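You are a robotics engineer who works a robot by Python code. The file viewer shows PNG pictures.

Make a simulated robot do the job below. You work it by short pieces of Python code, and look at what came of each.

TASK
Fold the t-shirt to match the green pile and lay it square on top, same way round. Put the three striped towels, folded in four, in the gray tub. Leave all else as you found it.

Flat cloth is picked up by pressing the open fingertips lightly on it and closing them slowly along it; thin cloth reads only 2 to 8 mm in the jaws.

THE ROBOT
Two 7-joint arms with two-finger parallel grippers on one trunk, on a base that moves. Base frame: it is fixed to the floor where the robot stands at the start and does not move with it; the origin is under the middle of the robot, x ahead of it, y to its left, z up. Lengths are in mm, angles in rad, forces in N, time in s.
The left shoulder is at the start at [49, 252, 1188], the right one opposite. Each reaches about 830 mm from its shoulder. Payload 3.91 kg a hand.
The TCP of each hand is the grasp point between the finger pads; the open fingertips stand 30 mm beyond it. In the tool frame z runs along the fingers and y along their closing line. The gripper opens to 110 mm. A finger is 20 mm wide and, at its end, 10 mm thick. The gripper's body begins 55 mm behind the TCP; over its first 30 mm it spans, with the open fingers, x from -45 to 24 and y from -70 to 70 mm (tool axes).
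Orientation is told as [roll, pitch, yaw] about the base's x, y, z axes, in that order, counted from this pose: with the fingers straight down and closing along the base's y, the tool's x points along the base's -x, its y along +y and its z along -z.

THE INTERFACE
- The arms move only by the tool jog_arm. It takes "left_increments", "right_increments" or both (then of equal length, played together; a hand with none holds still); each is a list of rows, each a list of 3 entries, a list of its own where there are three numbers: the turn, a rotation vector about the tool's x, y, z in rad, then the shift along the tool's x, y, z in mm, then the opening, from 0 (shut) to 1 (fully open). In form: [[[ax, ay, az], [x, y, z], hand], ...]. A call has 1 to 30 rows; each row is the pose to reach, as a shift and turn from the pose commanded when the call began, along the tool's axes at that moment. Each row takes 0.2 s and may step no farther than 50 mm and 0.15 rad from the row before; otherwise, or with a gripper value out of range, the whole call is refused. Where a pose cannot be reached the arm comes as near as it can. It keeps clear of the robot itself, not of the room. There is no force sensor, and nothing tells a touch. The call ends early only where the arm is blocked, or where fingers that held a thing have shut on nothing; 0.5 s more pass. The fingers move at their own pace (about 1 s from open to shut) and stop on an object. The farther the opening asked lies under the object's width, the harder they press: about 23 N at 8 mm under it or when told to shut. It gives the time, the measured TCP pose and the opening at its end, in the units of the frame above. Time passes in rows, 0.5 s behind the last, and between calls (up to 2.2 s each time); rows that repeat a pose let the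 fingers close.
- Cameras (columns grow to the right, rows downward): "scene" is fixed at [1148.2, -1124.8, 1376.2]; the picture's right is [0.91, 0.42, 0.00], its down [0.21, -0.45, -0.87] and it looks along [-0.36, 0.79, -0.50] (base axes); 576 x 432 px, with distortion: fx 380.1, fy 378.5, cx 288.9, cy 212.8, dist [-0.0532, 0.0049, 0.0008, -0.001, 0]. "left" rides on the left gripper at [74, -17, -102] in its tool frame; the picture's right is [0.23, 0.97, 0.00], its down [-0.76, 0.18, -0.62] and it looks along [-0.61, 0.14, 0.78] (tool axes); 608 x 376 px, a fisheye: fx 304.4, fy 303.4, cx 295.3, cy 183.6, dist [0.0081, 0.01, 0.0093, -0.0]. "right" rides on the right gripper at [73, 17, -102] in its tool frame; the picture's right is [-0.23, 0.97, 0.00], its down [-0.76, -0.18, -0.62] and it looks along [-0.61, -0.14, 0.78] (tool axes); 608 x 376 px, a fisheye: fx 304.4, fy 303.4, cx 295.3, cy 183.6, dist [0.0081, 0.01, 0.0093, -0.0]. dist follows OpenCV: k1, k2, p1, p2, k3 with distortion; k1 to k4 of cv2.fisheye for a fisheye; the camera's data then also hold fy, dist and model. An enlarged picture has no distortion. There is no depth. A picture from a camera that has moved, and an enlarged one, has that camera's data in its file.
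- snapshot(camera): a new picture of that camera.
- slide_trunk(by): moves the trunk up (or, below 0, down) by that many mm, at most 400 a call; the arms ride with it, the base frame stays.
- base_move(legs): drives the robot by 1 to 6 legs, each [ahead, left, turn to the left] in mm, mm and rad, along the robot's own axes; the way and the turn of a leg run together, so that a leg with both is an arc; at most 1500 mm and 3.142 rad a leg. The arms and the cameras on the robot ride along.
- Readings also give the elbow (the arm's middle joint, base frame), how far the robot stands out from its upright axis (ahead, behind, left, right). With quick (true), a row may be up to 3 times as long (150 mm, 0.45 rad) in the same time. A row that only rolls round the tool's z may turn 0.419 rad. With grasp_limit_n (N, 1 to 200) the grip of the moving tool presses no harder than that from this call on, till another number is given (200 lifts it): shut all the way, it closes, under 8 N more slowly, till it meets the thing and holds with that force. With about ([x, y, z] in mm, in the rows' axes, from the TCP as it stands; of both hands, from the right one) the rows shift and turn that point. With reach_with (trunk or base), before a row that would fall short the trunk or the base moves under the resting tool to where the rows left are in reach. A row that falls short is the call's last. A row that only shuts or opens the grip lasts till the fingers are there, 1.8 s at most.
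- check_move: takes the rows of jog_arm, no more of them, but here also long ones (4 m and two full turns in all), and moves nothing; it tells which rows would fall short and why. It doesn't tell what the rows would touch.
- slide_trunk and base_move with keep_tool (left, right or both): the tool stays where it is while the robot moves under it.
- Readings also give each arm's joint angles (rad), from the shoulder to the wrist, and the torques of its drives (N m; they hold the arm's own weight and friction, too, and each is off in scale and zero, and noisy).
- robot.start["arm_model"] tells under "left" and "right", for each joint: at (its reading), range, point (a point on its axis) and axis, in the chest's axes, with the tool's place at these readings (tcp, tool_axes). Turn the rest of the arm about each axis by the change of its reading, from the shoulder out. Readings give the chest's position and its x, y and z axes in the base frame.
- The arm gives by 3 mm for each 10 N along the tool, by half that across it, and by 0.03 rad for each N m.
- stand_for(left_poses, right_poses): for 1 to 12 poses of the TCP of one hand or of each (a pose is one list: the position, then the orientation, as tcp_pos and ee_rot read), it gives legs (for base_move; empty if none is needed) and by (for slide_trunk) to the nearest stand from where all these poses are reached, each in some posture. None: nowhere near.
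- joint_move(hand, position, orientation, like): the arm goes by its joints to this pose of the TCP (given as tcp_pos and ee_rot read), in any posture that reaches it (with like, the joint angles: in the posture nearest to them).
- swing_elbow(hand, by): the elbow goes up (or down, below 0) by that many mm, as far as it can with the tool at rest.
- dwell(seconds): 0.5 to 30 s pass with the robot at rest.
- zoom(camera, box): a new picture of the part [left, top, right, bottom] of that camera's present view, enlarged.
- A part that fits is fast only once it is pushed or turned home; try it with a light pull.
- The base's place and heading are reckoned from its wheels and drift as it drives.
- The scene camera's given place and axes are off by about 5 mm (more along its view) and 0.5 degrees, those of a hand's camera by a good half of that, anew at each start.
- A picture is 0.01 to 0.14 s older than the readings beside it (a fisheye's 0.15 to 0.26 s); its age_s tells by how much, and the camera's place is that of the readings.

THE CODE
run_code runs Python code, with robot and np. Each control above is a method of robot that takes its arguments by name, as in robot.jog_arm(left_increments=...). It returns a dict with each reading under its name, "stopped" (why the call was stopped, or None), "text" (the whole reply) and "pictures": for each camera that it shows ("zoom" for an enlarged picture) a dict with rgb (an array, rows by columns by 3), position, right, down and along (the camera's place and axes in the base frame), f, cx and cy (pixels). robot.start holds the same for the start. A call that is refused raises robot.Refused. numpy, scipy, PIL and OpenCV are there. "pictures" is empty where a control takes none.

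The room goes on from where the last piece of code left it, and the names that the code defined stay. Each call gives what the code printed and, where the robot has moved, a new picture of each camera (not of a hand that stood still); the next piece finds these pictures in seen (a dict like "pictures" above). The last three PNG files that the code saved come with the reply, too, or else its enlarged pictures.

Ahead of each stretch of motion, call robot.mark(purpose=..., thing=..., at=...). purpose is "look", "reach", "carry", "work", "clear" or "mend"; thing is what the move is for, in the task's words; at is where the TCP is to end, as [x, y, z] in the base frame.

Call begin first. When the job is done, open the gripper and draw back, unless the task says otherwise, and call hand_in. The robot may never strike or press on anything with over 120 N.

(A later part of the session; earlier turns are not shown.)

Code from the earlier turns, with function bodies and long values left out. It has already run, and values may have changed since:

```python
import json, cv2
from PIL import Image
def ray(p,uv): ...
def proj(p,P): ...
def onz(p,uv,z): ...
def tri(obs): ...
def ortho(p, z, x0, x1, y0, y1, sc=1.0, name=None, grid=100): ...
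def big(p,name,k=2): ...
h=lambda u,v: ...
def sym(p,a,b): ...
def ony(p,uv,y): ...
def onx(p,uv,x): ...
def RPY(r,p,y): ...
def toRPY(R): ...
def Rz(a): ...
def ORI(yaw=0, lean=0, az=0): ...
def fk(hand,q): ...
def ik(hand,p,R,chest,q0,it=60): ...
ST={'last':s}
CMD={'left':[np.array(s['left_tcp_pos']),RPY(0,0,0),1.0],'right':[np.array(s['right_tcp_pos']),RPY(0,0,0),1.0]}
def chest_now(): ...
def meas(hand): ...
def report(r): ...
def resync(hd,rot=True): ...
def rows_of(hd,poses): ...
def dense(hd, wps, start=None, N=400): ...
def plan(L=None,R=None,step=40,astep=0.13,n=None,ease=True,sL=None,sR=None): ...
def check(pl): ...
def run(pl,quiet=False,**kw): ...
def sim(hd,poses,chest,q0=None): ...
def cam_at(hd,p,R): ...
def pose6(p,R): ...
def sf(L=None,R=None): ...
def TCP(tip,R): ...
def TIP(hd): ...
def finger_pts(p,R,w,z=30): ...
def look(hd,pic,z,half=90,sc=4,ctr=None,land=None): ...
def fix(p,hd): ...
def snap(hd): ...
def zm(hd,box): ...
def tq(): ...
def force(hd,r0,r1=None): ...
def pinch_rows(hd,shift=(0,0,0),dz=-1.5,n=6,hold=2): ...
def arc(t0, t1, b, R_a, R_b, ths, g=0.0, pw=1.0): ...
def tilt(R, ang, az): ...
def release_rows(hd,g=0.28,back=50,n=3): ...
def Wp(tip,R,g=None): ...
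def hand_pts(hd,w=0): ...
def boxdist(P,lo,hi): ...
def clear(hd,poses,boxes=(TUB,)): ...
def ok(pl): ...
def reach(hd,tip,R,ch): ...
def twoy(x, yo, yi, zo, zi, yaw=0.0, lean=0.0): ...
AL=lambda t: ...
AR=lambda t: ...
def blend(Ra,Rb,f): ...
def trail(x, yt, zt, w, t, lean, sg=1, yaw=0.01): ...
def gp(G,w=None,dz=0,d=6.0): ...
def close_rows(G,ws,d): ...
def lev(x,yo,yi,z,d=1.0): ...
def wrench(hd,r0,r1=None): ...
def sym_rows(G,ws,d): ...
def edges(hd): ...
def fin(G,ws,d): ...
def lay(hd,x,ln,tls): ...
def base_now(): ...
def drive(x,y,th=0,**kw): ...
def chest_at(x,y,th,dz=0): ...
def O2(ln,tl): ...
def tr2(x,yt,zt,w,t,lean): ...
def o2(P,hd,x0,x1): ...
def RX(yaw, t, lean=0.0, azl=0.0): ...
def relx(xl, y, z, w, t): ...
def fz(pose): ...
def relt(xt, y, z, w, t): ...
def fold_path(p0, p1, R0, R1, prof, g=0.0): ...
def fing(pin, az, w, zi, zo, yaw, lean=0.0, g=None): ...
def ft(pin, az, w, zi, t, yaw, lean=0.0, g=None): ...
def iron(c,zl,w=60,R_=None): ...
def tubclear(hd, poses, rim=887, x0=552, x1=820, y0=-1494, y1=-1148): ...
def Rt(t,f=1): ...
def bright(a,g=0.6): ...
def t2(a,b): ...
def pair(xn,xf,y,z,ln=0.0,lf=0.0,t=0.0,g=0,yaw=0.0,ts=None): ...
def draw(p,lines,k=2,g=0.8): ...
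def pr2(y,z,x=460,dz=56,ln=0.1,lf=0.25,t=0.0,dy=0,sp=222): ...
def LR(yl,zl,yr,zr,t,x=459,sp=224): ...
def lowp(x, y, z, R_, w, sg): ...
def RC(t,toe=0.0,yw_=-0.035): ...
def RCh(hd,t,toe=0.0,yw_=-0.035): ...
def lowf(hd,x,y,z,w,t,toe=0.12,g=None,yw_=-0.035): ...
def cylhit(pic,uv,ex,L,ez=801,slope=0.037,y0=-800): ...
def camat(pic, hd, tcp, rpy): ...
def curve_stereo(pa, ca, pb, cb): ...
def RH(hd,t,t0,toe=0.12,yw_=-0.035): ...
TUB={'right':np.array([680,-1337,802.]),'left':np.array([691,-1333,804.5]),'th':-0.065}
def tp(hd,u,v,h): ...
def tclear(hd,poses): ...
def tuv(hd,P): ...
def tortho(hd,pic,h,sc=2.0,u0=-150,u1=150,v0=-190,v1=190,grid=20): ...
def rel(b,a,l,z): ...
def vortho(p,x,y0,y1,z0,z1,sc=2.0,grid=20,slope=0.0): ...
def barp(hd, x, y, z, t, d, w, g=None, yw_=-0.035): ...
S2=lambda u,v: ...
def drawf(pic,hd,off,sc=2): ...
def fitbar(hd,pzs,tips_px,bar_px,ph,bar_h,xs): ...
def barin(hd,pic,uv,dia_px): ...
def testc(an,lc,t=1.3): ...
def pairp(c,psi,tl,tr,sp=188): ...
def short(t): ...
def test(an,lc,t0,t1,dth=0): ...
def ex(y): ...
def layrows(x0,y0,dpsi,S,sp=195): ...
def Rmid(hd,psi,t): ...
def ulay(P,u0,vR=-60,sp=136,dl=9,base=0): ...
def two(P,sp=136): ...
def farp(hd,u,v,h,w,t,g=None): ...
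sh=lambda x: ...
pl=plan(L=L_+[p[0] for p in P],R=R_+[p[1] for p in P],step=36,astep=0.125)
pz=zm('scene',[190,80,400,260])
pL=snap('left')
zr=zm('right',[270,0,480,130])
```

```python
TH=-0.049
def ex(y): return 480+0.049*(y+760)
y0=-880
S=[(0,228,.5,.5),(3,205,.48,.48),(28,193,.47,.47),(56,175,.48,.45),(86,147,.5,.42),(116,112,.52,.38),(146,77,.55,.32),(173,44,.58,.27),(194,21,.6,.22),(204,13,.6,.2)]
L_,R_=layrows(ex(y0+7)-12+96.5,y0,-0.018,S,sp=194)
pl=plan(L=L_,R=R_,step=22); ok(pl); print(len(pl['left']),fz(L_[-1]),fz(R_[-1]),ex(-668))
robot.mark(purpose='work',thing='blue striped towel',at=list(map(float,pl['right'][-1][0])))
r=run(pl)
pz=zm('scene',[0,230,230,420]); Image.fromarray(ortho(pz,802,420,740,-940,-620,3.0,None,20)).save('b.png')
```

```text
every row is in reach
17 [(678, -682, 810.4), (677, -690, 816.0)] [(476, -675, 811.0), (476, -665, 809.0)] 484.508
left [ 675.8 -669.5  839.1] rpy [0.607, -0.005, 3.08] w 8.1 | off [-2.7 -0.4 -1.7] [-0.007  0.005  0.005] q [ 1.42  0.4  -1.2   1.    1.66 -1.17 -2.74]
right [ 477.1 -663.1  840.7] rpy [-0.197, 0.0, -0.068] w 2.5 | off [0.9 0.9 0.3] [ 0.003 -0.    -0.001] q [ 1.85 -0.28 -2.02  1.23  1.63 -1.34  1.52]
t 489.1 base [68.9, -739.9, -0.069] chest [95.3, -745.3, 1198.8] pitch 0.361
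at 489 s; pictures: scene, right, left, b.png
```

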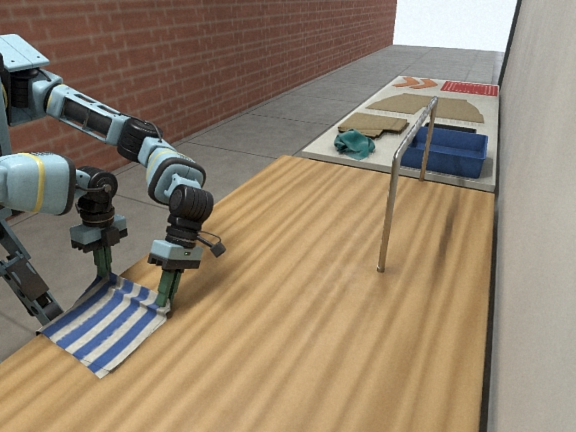

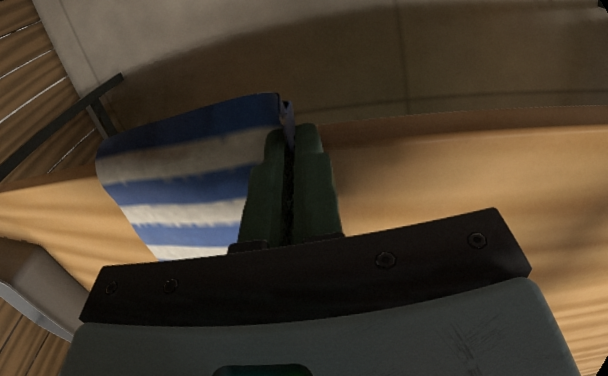

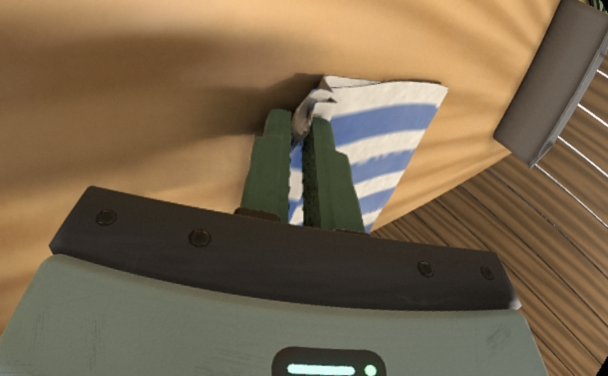

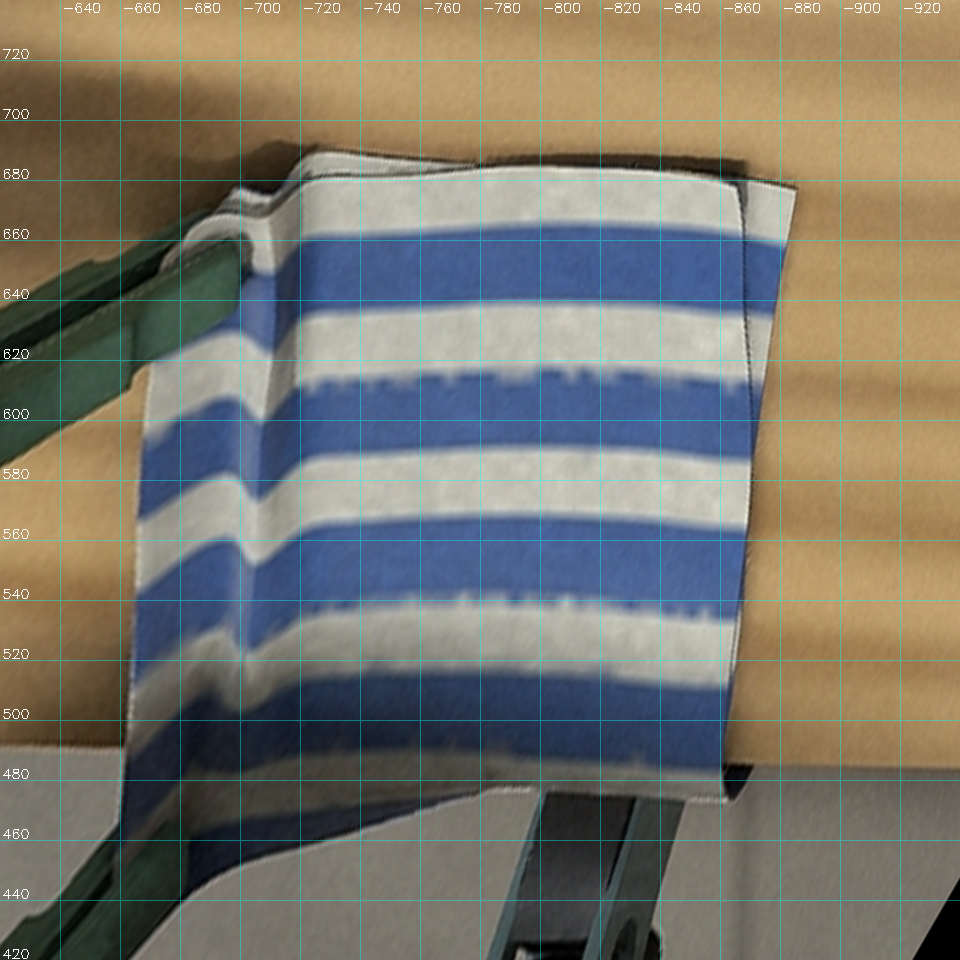

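```python
cL,cR=CMD['left'],CMD['right']
rel_={'left':[(cL[0]+[0,7,0],cL[1],0),(cL[0]+[1,12,-1],cL[1],0),(cL[0]+[1,14,4],cL[1],0.16),(cL[0]+[1,16,11],cL[1],0.29),(cL[0]+[1,20,36],cL[1],0.36)],
      'right':[(cR[0]+[0,5,0],cR[1],0),(cR[0]+[1,9,-1],cR[1],0),(cR[0]+[1,11,2],cR[1],0.12),(cR[0]+[1,13,7],cR[1],0.27),(cR[0]+[1,14,33],cR[1],0.36)]}
yL,yR=-668,-828; dy=-32
L_=[Wp([665,-630+dy,890],Rmid('left',TH-1.3,0.55),0.45),Wp([585,-612+dy,910],Rmid('left',TH-0.75,0.65),0.55),Wp([490,-622+dy,885],Rmid('left',TH-0.3,0.95),0.7),lowf('left',438,yL,815,82,1.15,yw_=TH),lowf('left',440,yL,762,82,1.25,yw_=TH)]
R_=[Wp([470,-680+dy,885],Rmid('right',TH-1.15,0.25),0.45),Wp([460,-760+dy,900],Rmid('right',TH-0.55,0.55),0.55),Wp([445,-790+dy,870],Rmid('right',TH-0.05,0.95),0.7),lowf('right',427,yR,800,82,1.15,yw_=TH),lowf('right',431,yR,756,82,1.25,yw_=TH)]
p2=plan(L=L_,R=R_,step=40,astep=0.14,sL=rel_['left'][-1],sR=rel_['right'][-1])
pl={hd:rel_[hd]+p2[hd] for hd in p2}; ok(pl); print(len(pl['left']))
robot.mark(purpose='clear',thing='blue striped towel',at=list(map(float,pl['right'][4][0])))
r=run({hd:o[:5] for hd,o in pl.items()},quiet=True)
robot.mark(purpose='reach',thing='blue striped towel',at=list(map(float,pl['right'][-1][0])))
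r=run({hd:o[5:] for hd,o in pl.items()})
pL1=snap('left'); pR1=snap('right')
zr=zm('right',[230,20,380,170]); zl=zm('left',[230,15,380,165])
Image.fromarray(bright(np.hstack([zl['rgb'],zr['rgb']]),0.6)).resize((1824,912),Image.BICUBIC).save('a.png')
pz=zm('scene',[0,240,220,410]); Image.fromarray(ortho(pz,802,400,720,-930,-610,3.0,None,20)).save('b.png')
```

```text
every row is in reach
22
left [ 422.1 -668.8  810.7] rpy [1.245, -0.007, -1.73] w 80.6 | off [-2.6 -3.4  0.3] [-0.006  0.006  0.01 ] q [ 0.69  0.61 -1.52  2.11 -0.9  -1.4   0.01]
right [ 415.  -828.1  804.9] rpy [-1.25, -0.003, 1.642] w 81.5 | off [-0.5  1.   0.5] [0.003 0.    0.   ] q [ 1.59  0.04 -2.56  2.04 -0.16 -1.95  0.88]
t 494.6 base [68.9, -739.8, -0.067] chest [95.5, -745.4, 1198.6] pitch 0.362
at 495 s; pictures: scene, right, left, a.png, b.png
```

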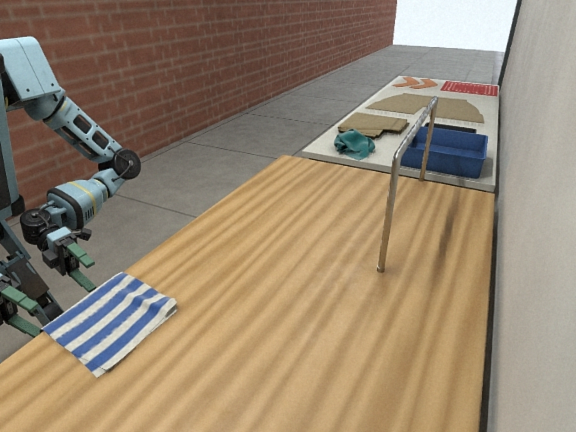

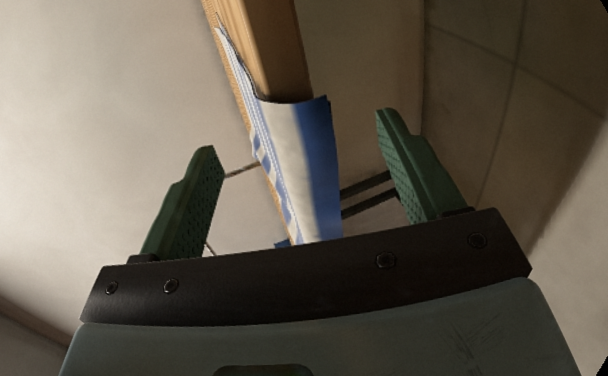

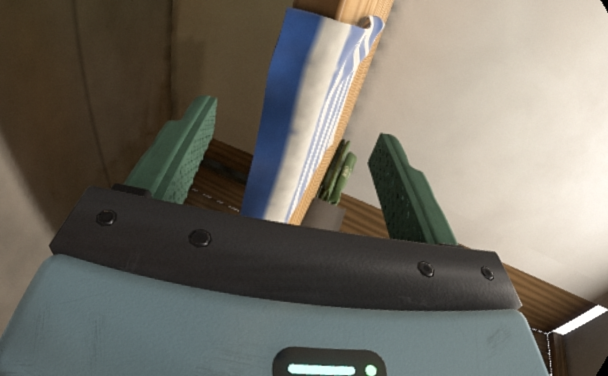

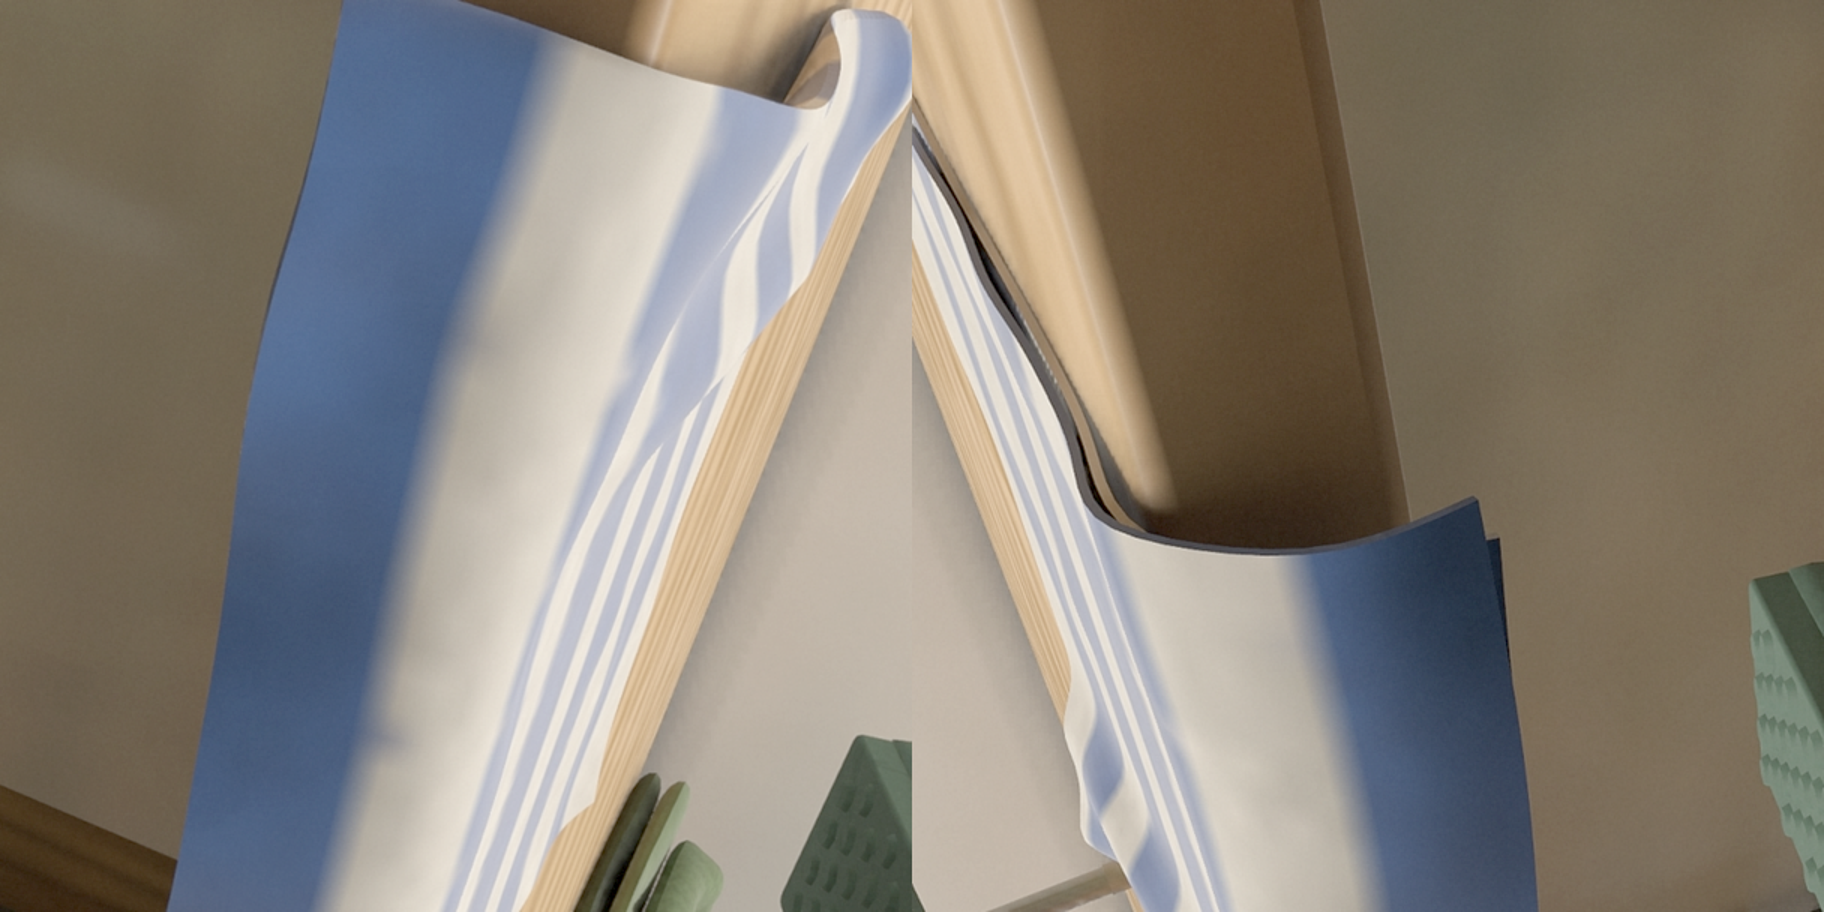

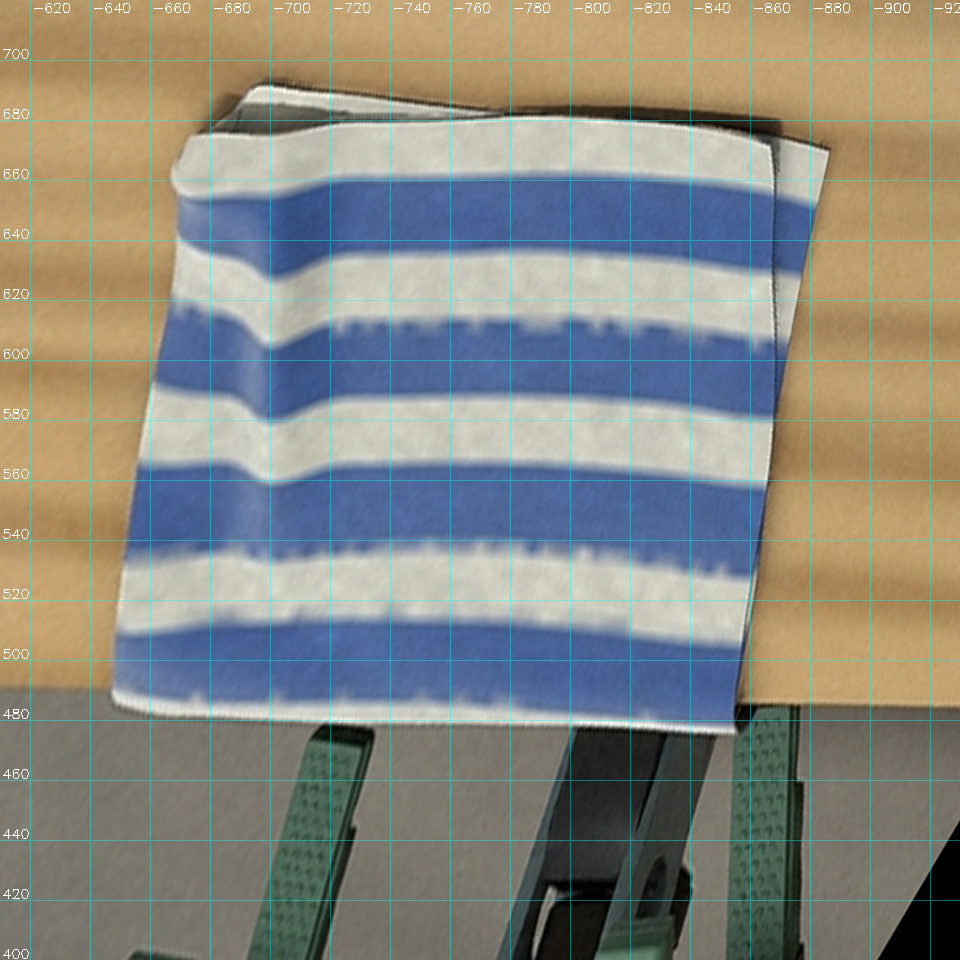

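```python
for x in(462,470): print('R',x,[onx(zr,np.array(u,float)/1.5,x).round()[0] for u in[(1476-912,498),(1500-912,540),(1535-912,880)]])
for x in(468,478,488): print('L',x,[onx(pL1,np.array(u,float),x).round()[0] for u in[(287,9),(270,70),(262,120),(244,210)]])
for x in(474,479): print('R face',x,[onx(zr,np.array(u,float)/1.5,x).round(1)[0] for u in[(1110-912,330),(1378-912,330)]])
for x in(489,496): print('L face',x,[onx(pL1,np.array(u,float),x).round(1)[0] for u in[(338,8),(295,2)]])
print('scene lower fingers',onz(pz,proj(pz,np.array([[478,-725,802.]]))[0],762).round(),fz(CMD['left']),meas('left')[0])
```

```text
R 462 [array([ 462., -838.,  769.]), array([ 462., -833.,  767.]), array([ 462., -788.,  768.])]
R 470 [array([ 470., -834.,  766.]), array([ 470., -828.,  764.]), array([ 470., -781.,  766.])]
L 468 [array([ 468., -620.,  779.]), array([ 468., -655.,  776.]), array([ 468., -688.,  776.]), array([ 468., -781.,  770.])]
L 478 [array([ 478., -623.,  776.]), array([ 478., -660.,  772.]), array([ 478., -696.,  772.]), array([ 478., -795.,  766.])]
L 488 [array([ 488., -625.,  772.]), array([ 488., -665.,  769.]), array([ 488., -704.,  768.]), array([ 488., -810.,  762.])]
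R face 474 [array([ 474. , -860.9,  797.5]), array([ 474. , -852.5,  771.8])]
R face 479 [array([ 479. , -859.2,  796.8]), array([ 479. , -850.6,  770.2])]
L face 489 [array([ 489. , -617.4,  799. ]), array([ 489. , -620.6,  775.8])]
L face 496 [array([ 496. , -618.9,  797.7]), array([ 496. , -622.3,  773.5])]
scene lower fingers [[ 431. -697.  762.]] [(438, -668, 752.5), (467, -673, 839.8)] [ 422.1 -668.8  810.7]
at 495 s; pictures: none, as the robot has not moved
```

```python
r0=ST['last']; yR=-811; yL=-646
SR=[(445,751,82,1.27,-820),(470,750,82,1.3,yR),(491,750,82,1.3,yR),(492,757,82,1.3,yR),(486,759,80,1.3,yR),(477,761,76,1.3,yR),(468,769,66,1.3,yR),(462,781,56,1.3,yR),(460,793,44,1.3,yR)]
SL=[(455,757,82,1.23,-655),(480,755,82,1.2,yL),(503,755,82,1.2,yL),(505,761,82,1.2,yL),(499,762,80,1.2,yL),(492,765,76,1.2,yL),(485,773,66,1.23,yL),(480,784,56,1.27,yL),(479,795,46,1.3,yL)]
pl={'left':[lowf('left',x,y,z,w,t,yw_=TH) for x,z,w,t,y in SL],'right':[lowf('right',x,y,z,w,t,yw_=TH) for x,z,w,t,y in SR]}; ok(pl)
print([fz(p)[1 if fz(p)[1][2]>fz(p)[0][2] else 0] for p in pl['left']])
robot.mark(purpose='reach',thing='blue striped towel',at=list(map(float,pl['right'][-1][0])))
r=run(pl); print(force('left',r0),force('right',r0))
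zr=zm('right',[190,20,420,250]); zl=zm('left',[190,20,420,250])
Image.fromarray(bright(np.hstack([zl['rgb'],zr['rgb']]),0.7)).save('a.png')
pz=zm('scene',[0,240,170,390]); Image.fromarray(pz['rgb']).resize((1152,870),Image.BICUBIC).save('b.png')
```

```text
every row is in reach
[(484, -660, 834.3), (511, -651, 831.4), (534, -651, 831.4), (536, -651, 837.4), (529, -651, 836.6), (521, -651, 835.8), (508, -650, 835.2), (498, -649, 837.5), (492, -648, 839.3)]
left [ 454.6 -644.9  824.6] rpy [1.297, -0.009, -1.731] w 46.2 | off [-2.  -2.7 -0.6] [-0.008  0.004  0.009] q [ 0.74  0.69 -1.49  2.12 -0.89 -1.33  0.05]
right [ 437.4 -811.2  821.9] rpy [-1.293, -0.003, 1.637] w 44.3 | off [ 0.4  1.4 -0.3] [ 0.003  0.007 -0.005] q [ 1.4   0.26 -2.24  2.01 -0.46 -1.83  0.5 ]
t 496.9 base [69.0, -739.9, -0.067] chest [95.7, -745.3, 1198.4] pitch 0.362
[-1.9 -0.3 -0.4] [ 2.  -1.5 -1.1]
at 497 s; pictures: scene, right, left, a.png, b.png
```

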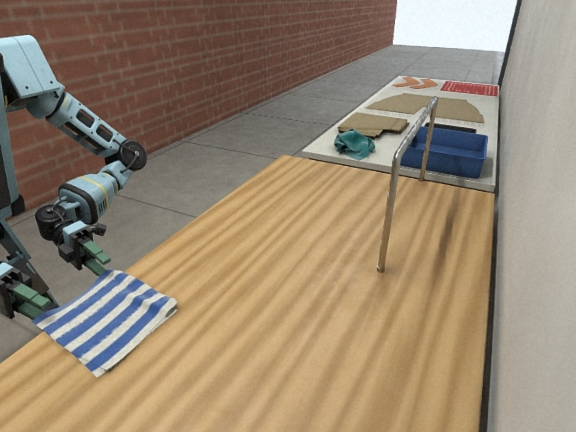

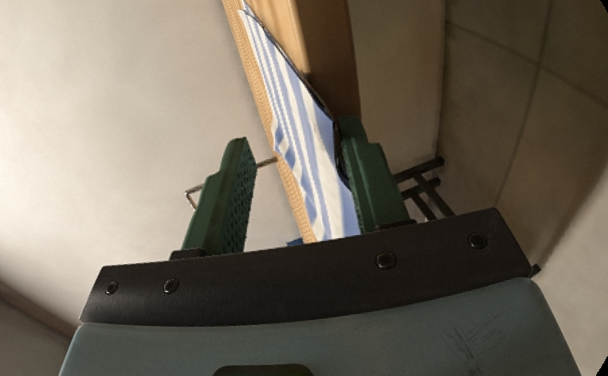

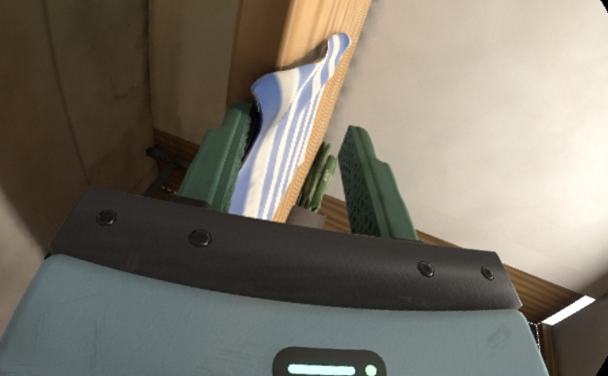

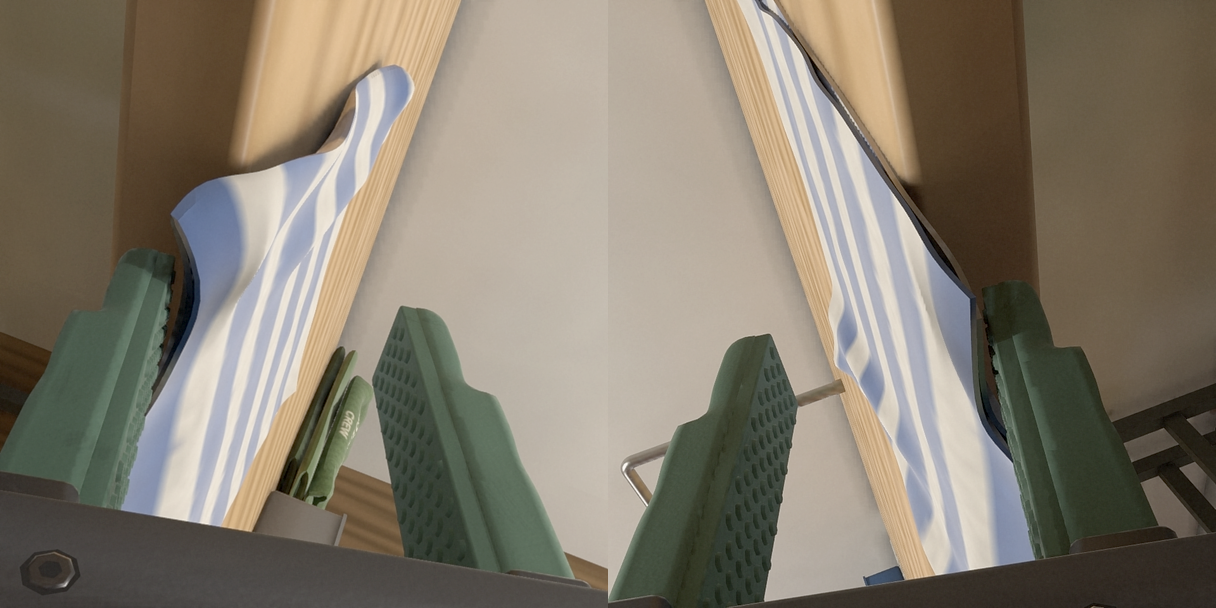

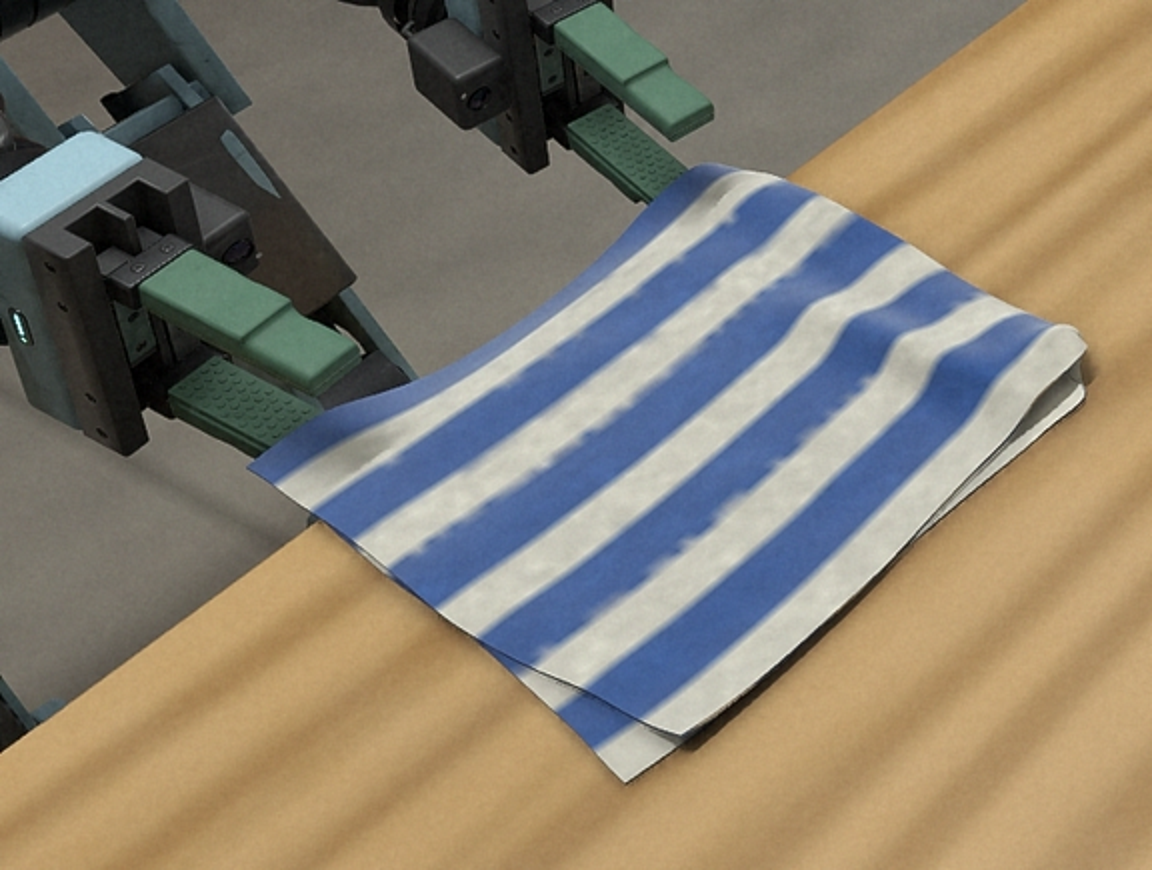

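```python
S=[(795,28,1.28),(797,12,1.26),(798,0,1.25),(798,0,1.25)]
pl={'left':[lowf('left',480,yL,z+2,w,t,yw_=TH) for z,w,t in S],'right':[lowf('right',460,yR,z,w,t,yw_=TH) for z,w,t in S]}; ok(pl)
robot.mark(purpose='reach',thing='blue striped towel',at=list(map(float,pl['right'][-1][0])))
r=run(pl)
pz=zm('scene',[0,240,220,410]); Image.fromarray(ortho(pz,802,400,720,-930,-610,3.0,None,20)).save('b.png')
zr=zm('right',[220,40,380,200]); zl=zm('left',[220,40,380,200])
Image.fromarray(bright(np.hstack([zl['rgb'],zr['rgb']]),0.7)).save('a.png')
```

```text
every row is in reach
left [ 449.  -644.1  808.2] rpy [1.246, -0.008, -1.731] w 2.8 | off [-2.9 -2.9 -1.3] [-0.007  0.005  0.009] q [ 0.72  0.69 -1.49  2.1  -0.85 -1.33  0.05]
right [ 432.3 -812.4  807.3] rpy [-1.25, -0.002, 1.639] w 2.8 | off [ 0.7  0.6 -0.2] [ 0.002  0.    -0.003] q [ 1.32  0.31 -2.17  2.   -0.5  -1.77  0.43]
t 498.1 base [69.0, -739.9, -0.067] chest [95.8, -745.3, 1198.1] pitch 0.363
at 498 s; pictures: scene, right, left, b.png, a.png
```

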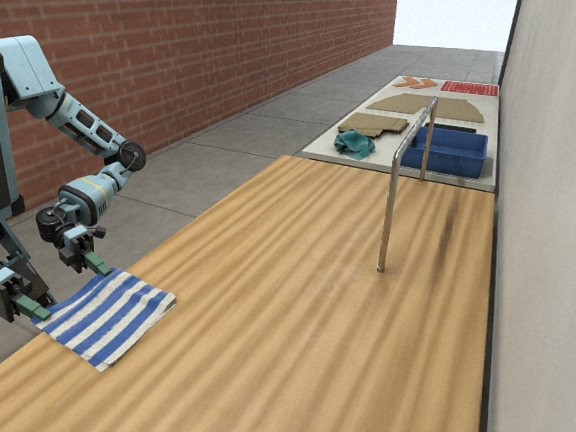

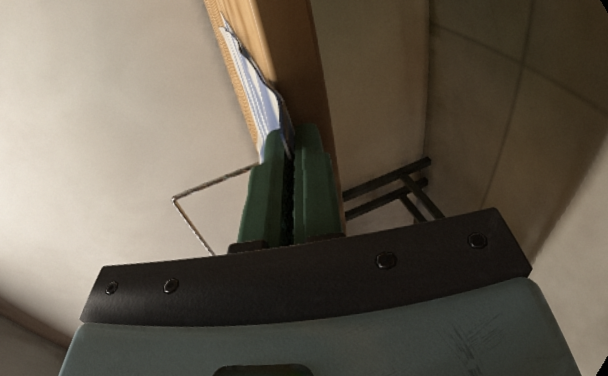

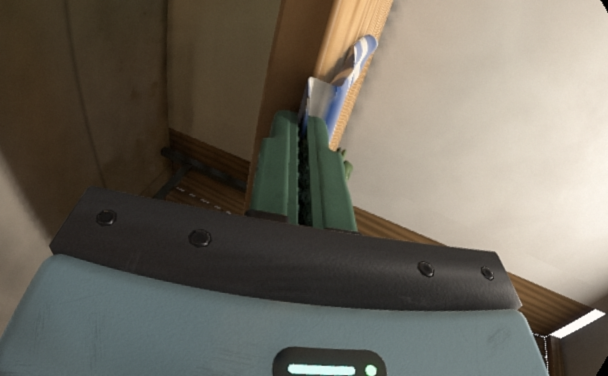

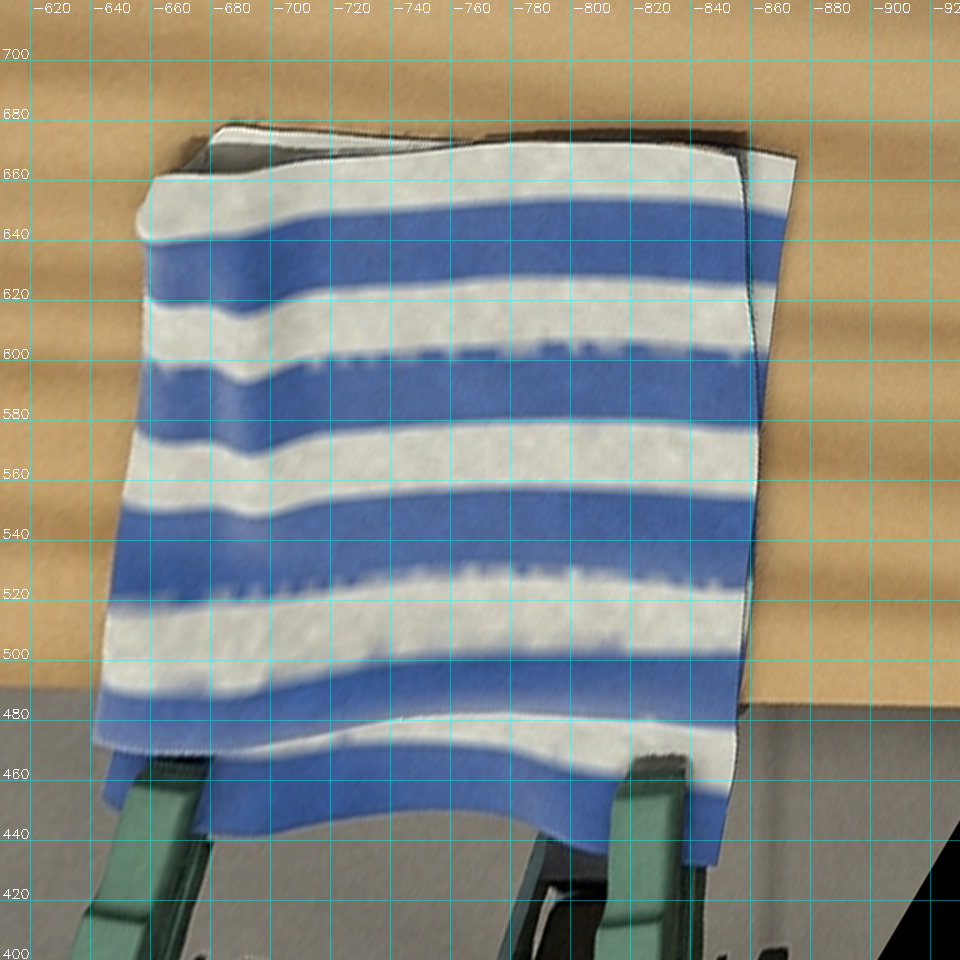

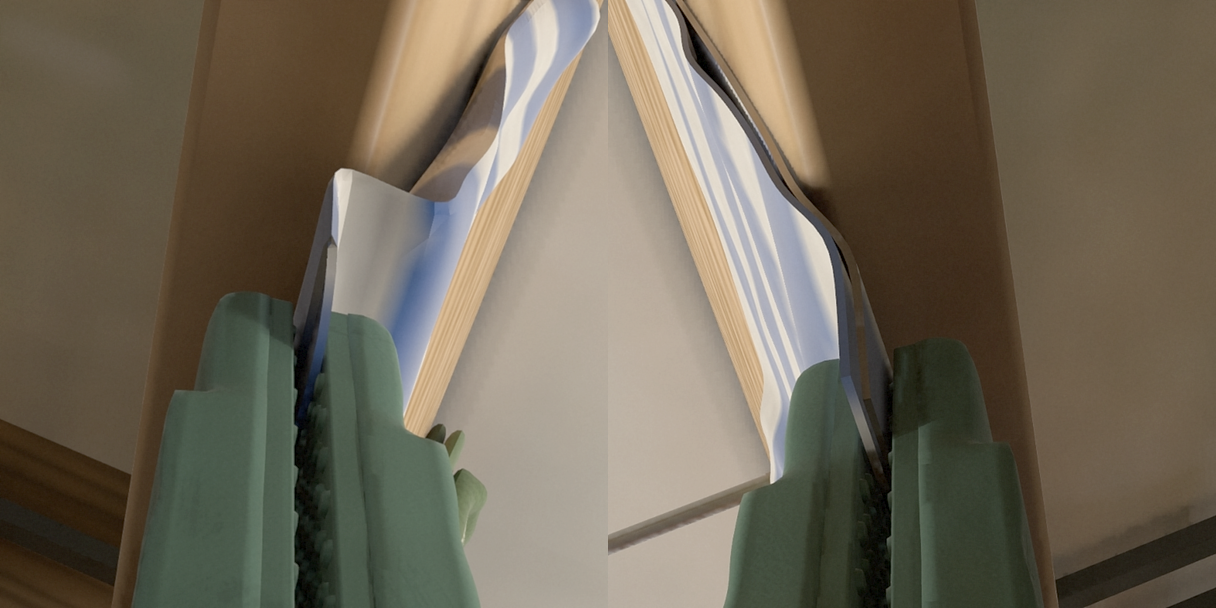

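```python
path=[(472,845,0.98,0.3),(494,925,0.55,0.7),(513,1032,0.2,1.0),(513,1133,0.03,1.0)]
R_=[Wp([x,yR-2*f,z],RH('right',t,1.25,yw_=TH),0) for x,z,t,f in path]
L_=[Wp([x+20+2*f,yL+1*f,z+2+10*f],RH('left',t,1.25,yw_=TH),0) for x,z,t,f in path]
pl=plan(L=L_,R=R_,step=32); ok(pl); print(len(pl['left']))
robot.mark(purpose='carry',thing='blue striped towel',at=list(map(float,pl['right'][-1][0])))
r=run(pl)
pz=zm('scene',[0,90,220,310]); Image.fromarray(vortho(pz,520,-900,-580,880,1180,3.0)).save('b.png')
```

```text
every row is in reach
14
left [ 533.1 -641.7 1175.2] rpy [0.025, -0.129, -1.658] w 2.8 | off [-1.2 -0.1  0.4] [-0.016  0.009  0.002] q [ 2.11  0.6  -1.27  1.77  1.83 -1.8  -0.35]
right [ 512.7 -815.2 1164. ] rpy [-0.028, -0.119, 1.564] w 2.8 | off [0.7 1.2 1.2] [0.006 0.004 0.001] q [ 2.09  0.37 -1.27  1.7   1.77 -1.78 -0.24]
t 501.4 base [68.9, -739.9, -0.067] chest [95.6, -745.1, 1198.4] pitch 0.362
at 501 s; pictures: scene, right, left, b.png
```

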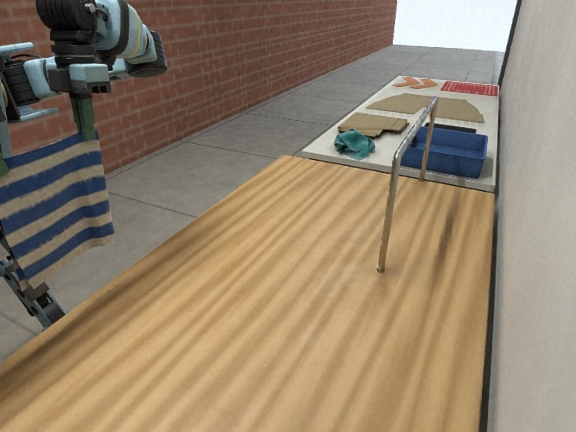

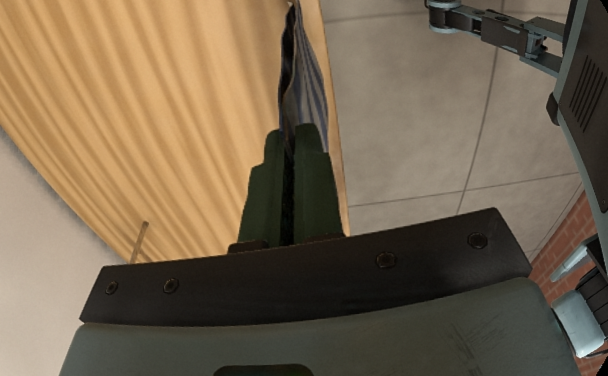

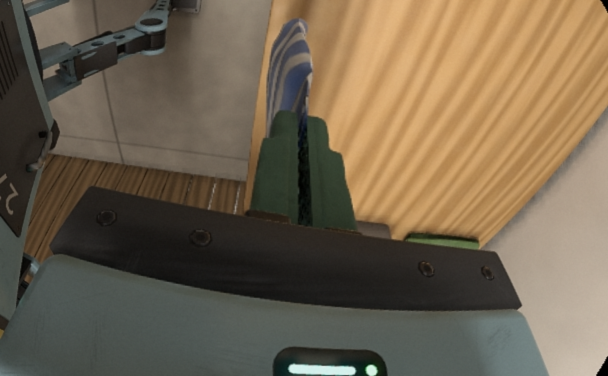

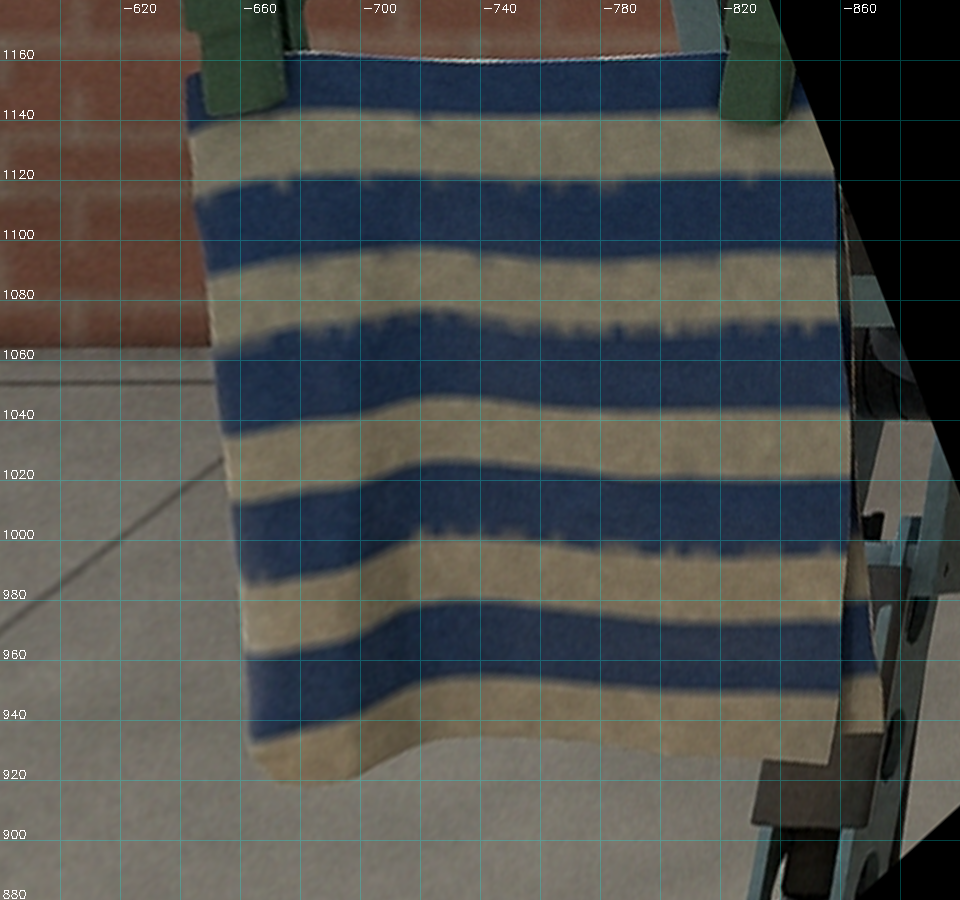

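```python
robot.mark(purpose='carry',thing='blue striped towel',at=[693,-1390,1163])
r=drive(248,-1318,-0.06)
pL=snap('left'); pR=snap('right')
Image.fromarray(np.hstack([tortho('left',pL,83,u0=-170,u1=170,v0=-200,v1=200),tortho('right',pR,83,u0=-170,u1=170,v0=-200,v1=200)])).save('c.png')
Image.fromarray(np.hstack([tortho('left',pL,22,u0=-170,u1=170,v0=-200,v1=200),tortho('right',pR,22,u0=-170,u1=170,v0=-200,v1=200)])).save('b.png')
```

```text
left [  711.6 -1212.5  1175.6] rpy [0.026, -0.124, -1.653] w 2.8 | off [0. 0. 0.] [-0.011  0.007  0.006] q [ 2.11  0.6  -1.27  1.77  1.82 -1.8  -0.35]
right [  691.7 -1386.   1163.9] rpy [-0.028, -0.119, 1.564] w 2.8 | off [0. 0. 0.] [0.006 0.004 0.   ] q [ 2.08  0.37 -1.27  1.7   1.77 -1.78 -0.24]
t 507.1 base [248.5, -1313.7, -0.062] chest [274.3, -1316.1, 1198.4] pitch 0.362
base [ 2.439600e+02 -1.314197e+03 -6.300000e-02]
at 507 s; pictures: scene, right, left, c.png, b.png
```

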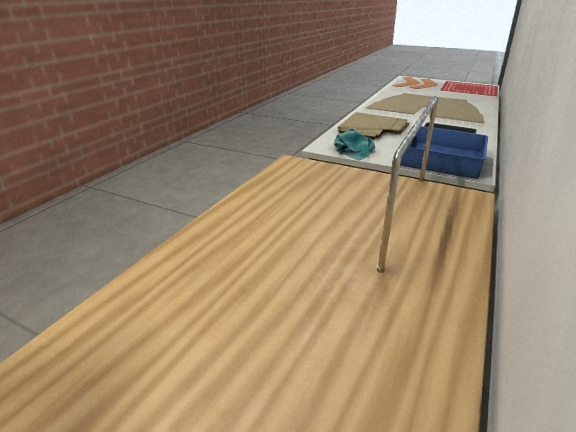

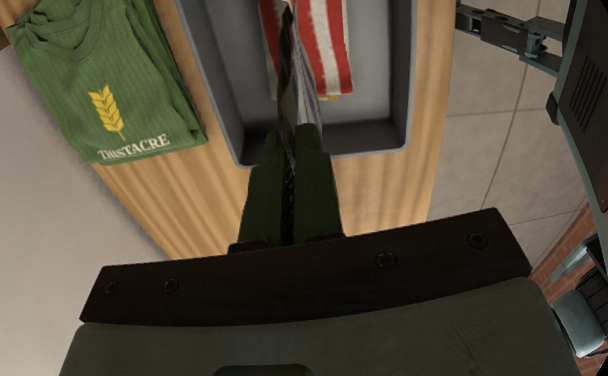

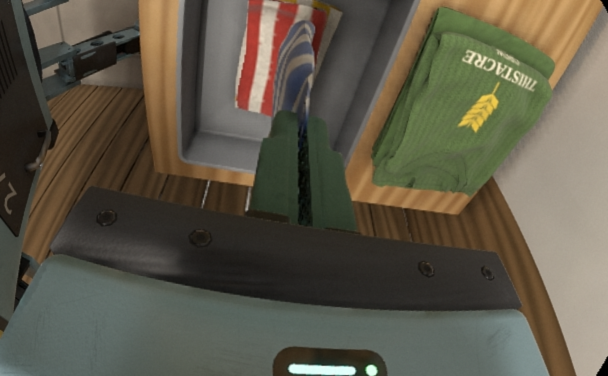

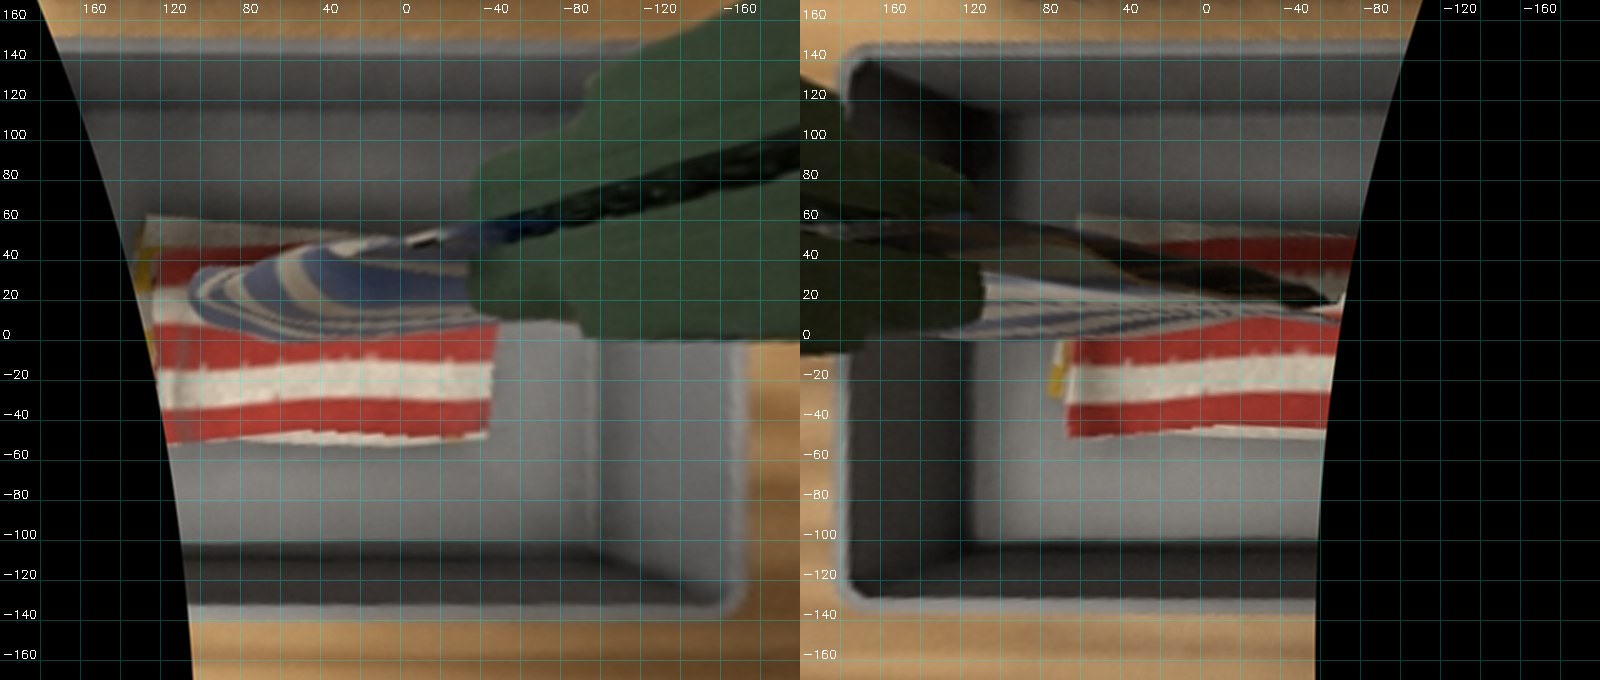

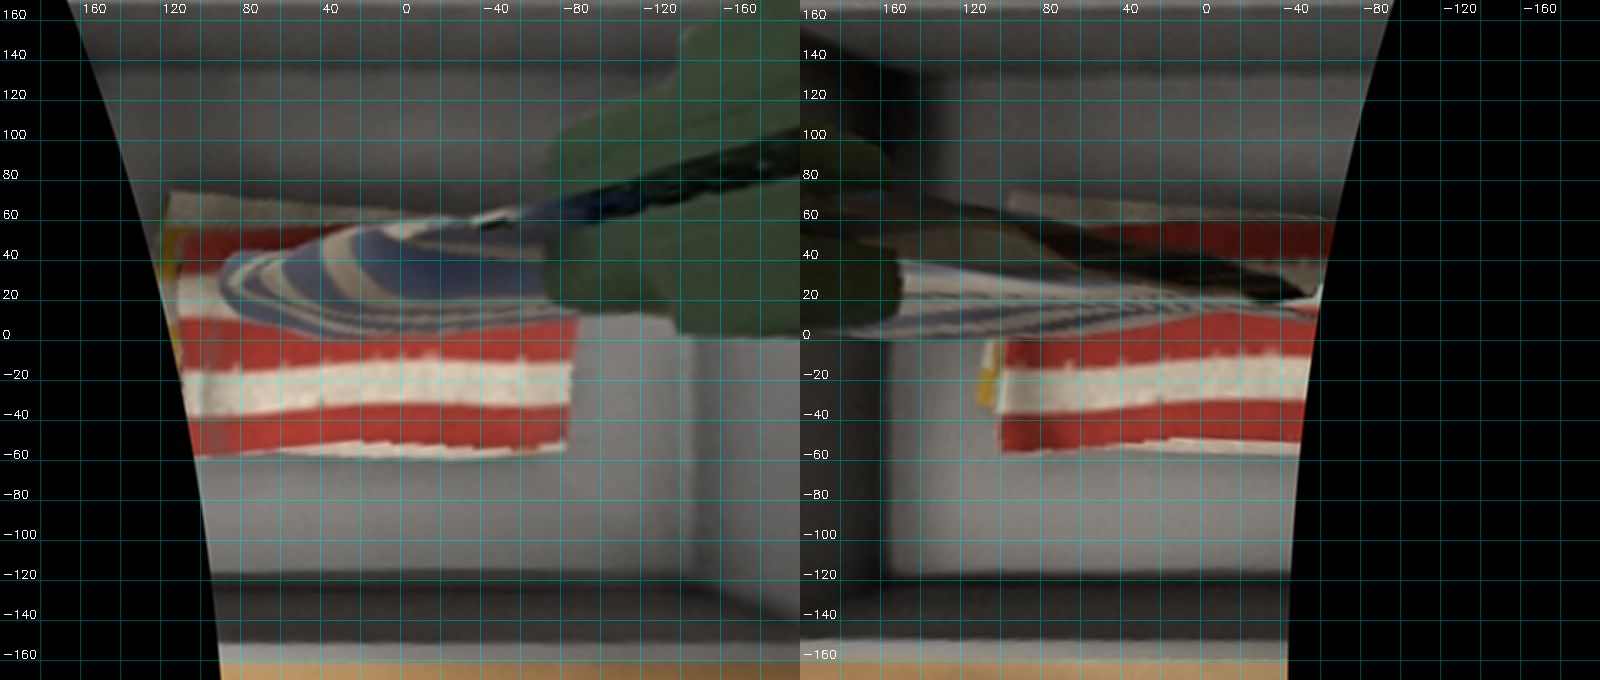

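```python
TUB['left']=tp('left',5.5,6,0); TUB['right']=tp('right',7,6,0); TUB['th']=-0.075
a_,c_=tuv('left',TIP('left')),tuv('right',TIP('right')); print(a_,c_); SP=float(round(a_[1]-c_[1]))
u0=-60
P1=[(25,268,0,0,0),(0,230,0,0,-3),(0,212,-0.05,0,-4),(28,201,-0.1,0,-4),(57,185,-0.15,0,-3),(86,158,-0.18,0,0),(114,122,-0.18,0,0),(143,86,-0.15,0,-2),(166,56,-0.1,0,-2)]
L_,R_=ulay(P1,u0,vR=-74,sp=SP,dl=8,base=24); print(tclear('left',L_),tclear('right',R_))
pl=plan(L=L_,R=R_,step=22); ok(pl); print(len(pl['left']))
robot.mark(purpose='work',thing='blue striped towel',at=list(map(float,pl['right'][-1][0])))
r=run(pl)
pL=snap('left'); pR=snap('right')
Image.fromarray(np.hstack([tortho('left',pL,26),tortho('right',pR,26)])).save('c.png')
a=zm('right',[240,0,520,240]); c=zm('left',[80,0,360,240])
Image.fromarray(np.hstack([bright(c['rgb'],0.6),bright(a['rgb'],0.6)])).save('a.png')
```

```text
[  3.2 109.  341.3] [  5.3 -53.4 332.1]
[299. 260. 245. 230. 211. 176. 138. 104.  78.] [291. 252. 237. 226. 203. 168. 130.  96.  70.]
every row is in reach
18
left [  812.8 -1244.3   921.7] rpy [-0.106, -0.129, -1.662] w 2.8 | off [-1.5 -2.7 -0.5] [-0.011  0.009  0.009] q [ 1.73  0.38 -1.49  1.25  1.56 -1.5  -0.74]
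right [  792.9 -1412.8   911.2] rpy [0.103, -0.124, 1.524] w 2.8 | off [-1.3  1.4 -0.5] [0.007 0.004 0.002] q [ 1.71  0.29 -1.48  1.23  1.52 -1.49 -0.66]
t 511.8 base [248.6, -1313.9, -0.062] chest [275.0, -1316.4, 1197.8] pitch 0.363
at 512 s; pictures: scene, right, left, c.png, a.png
```

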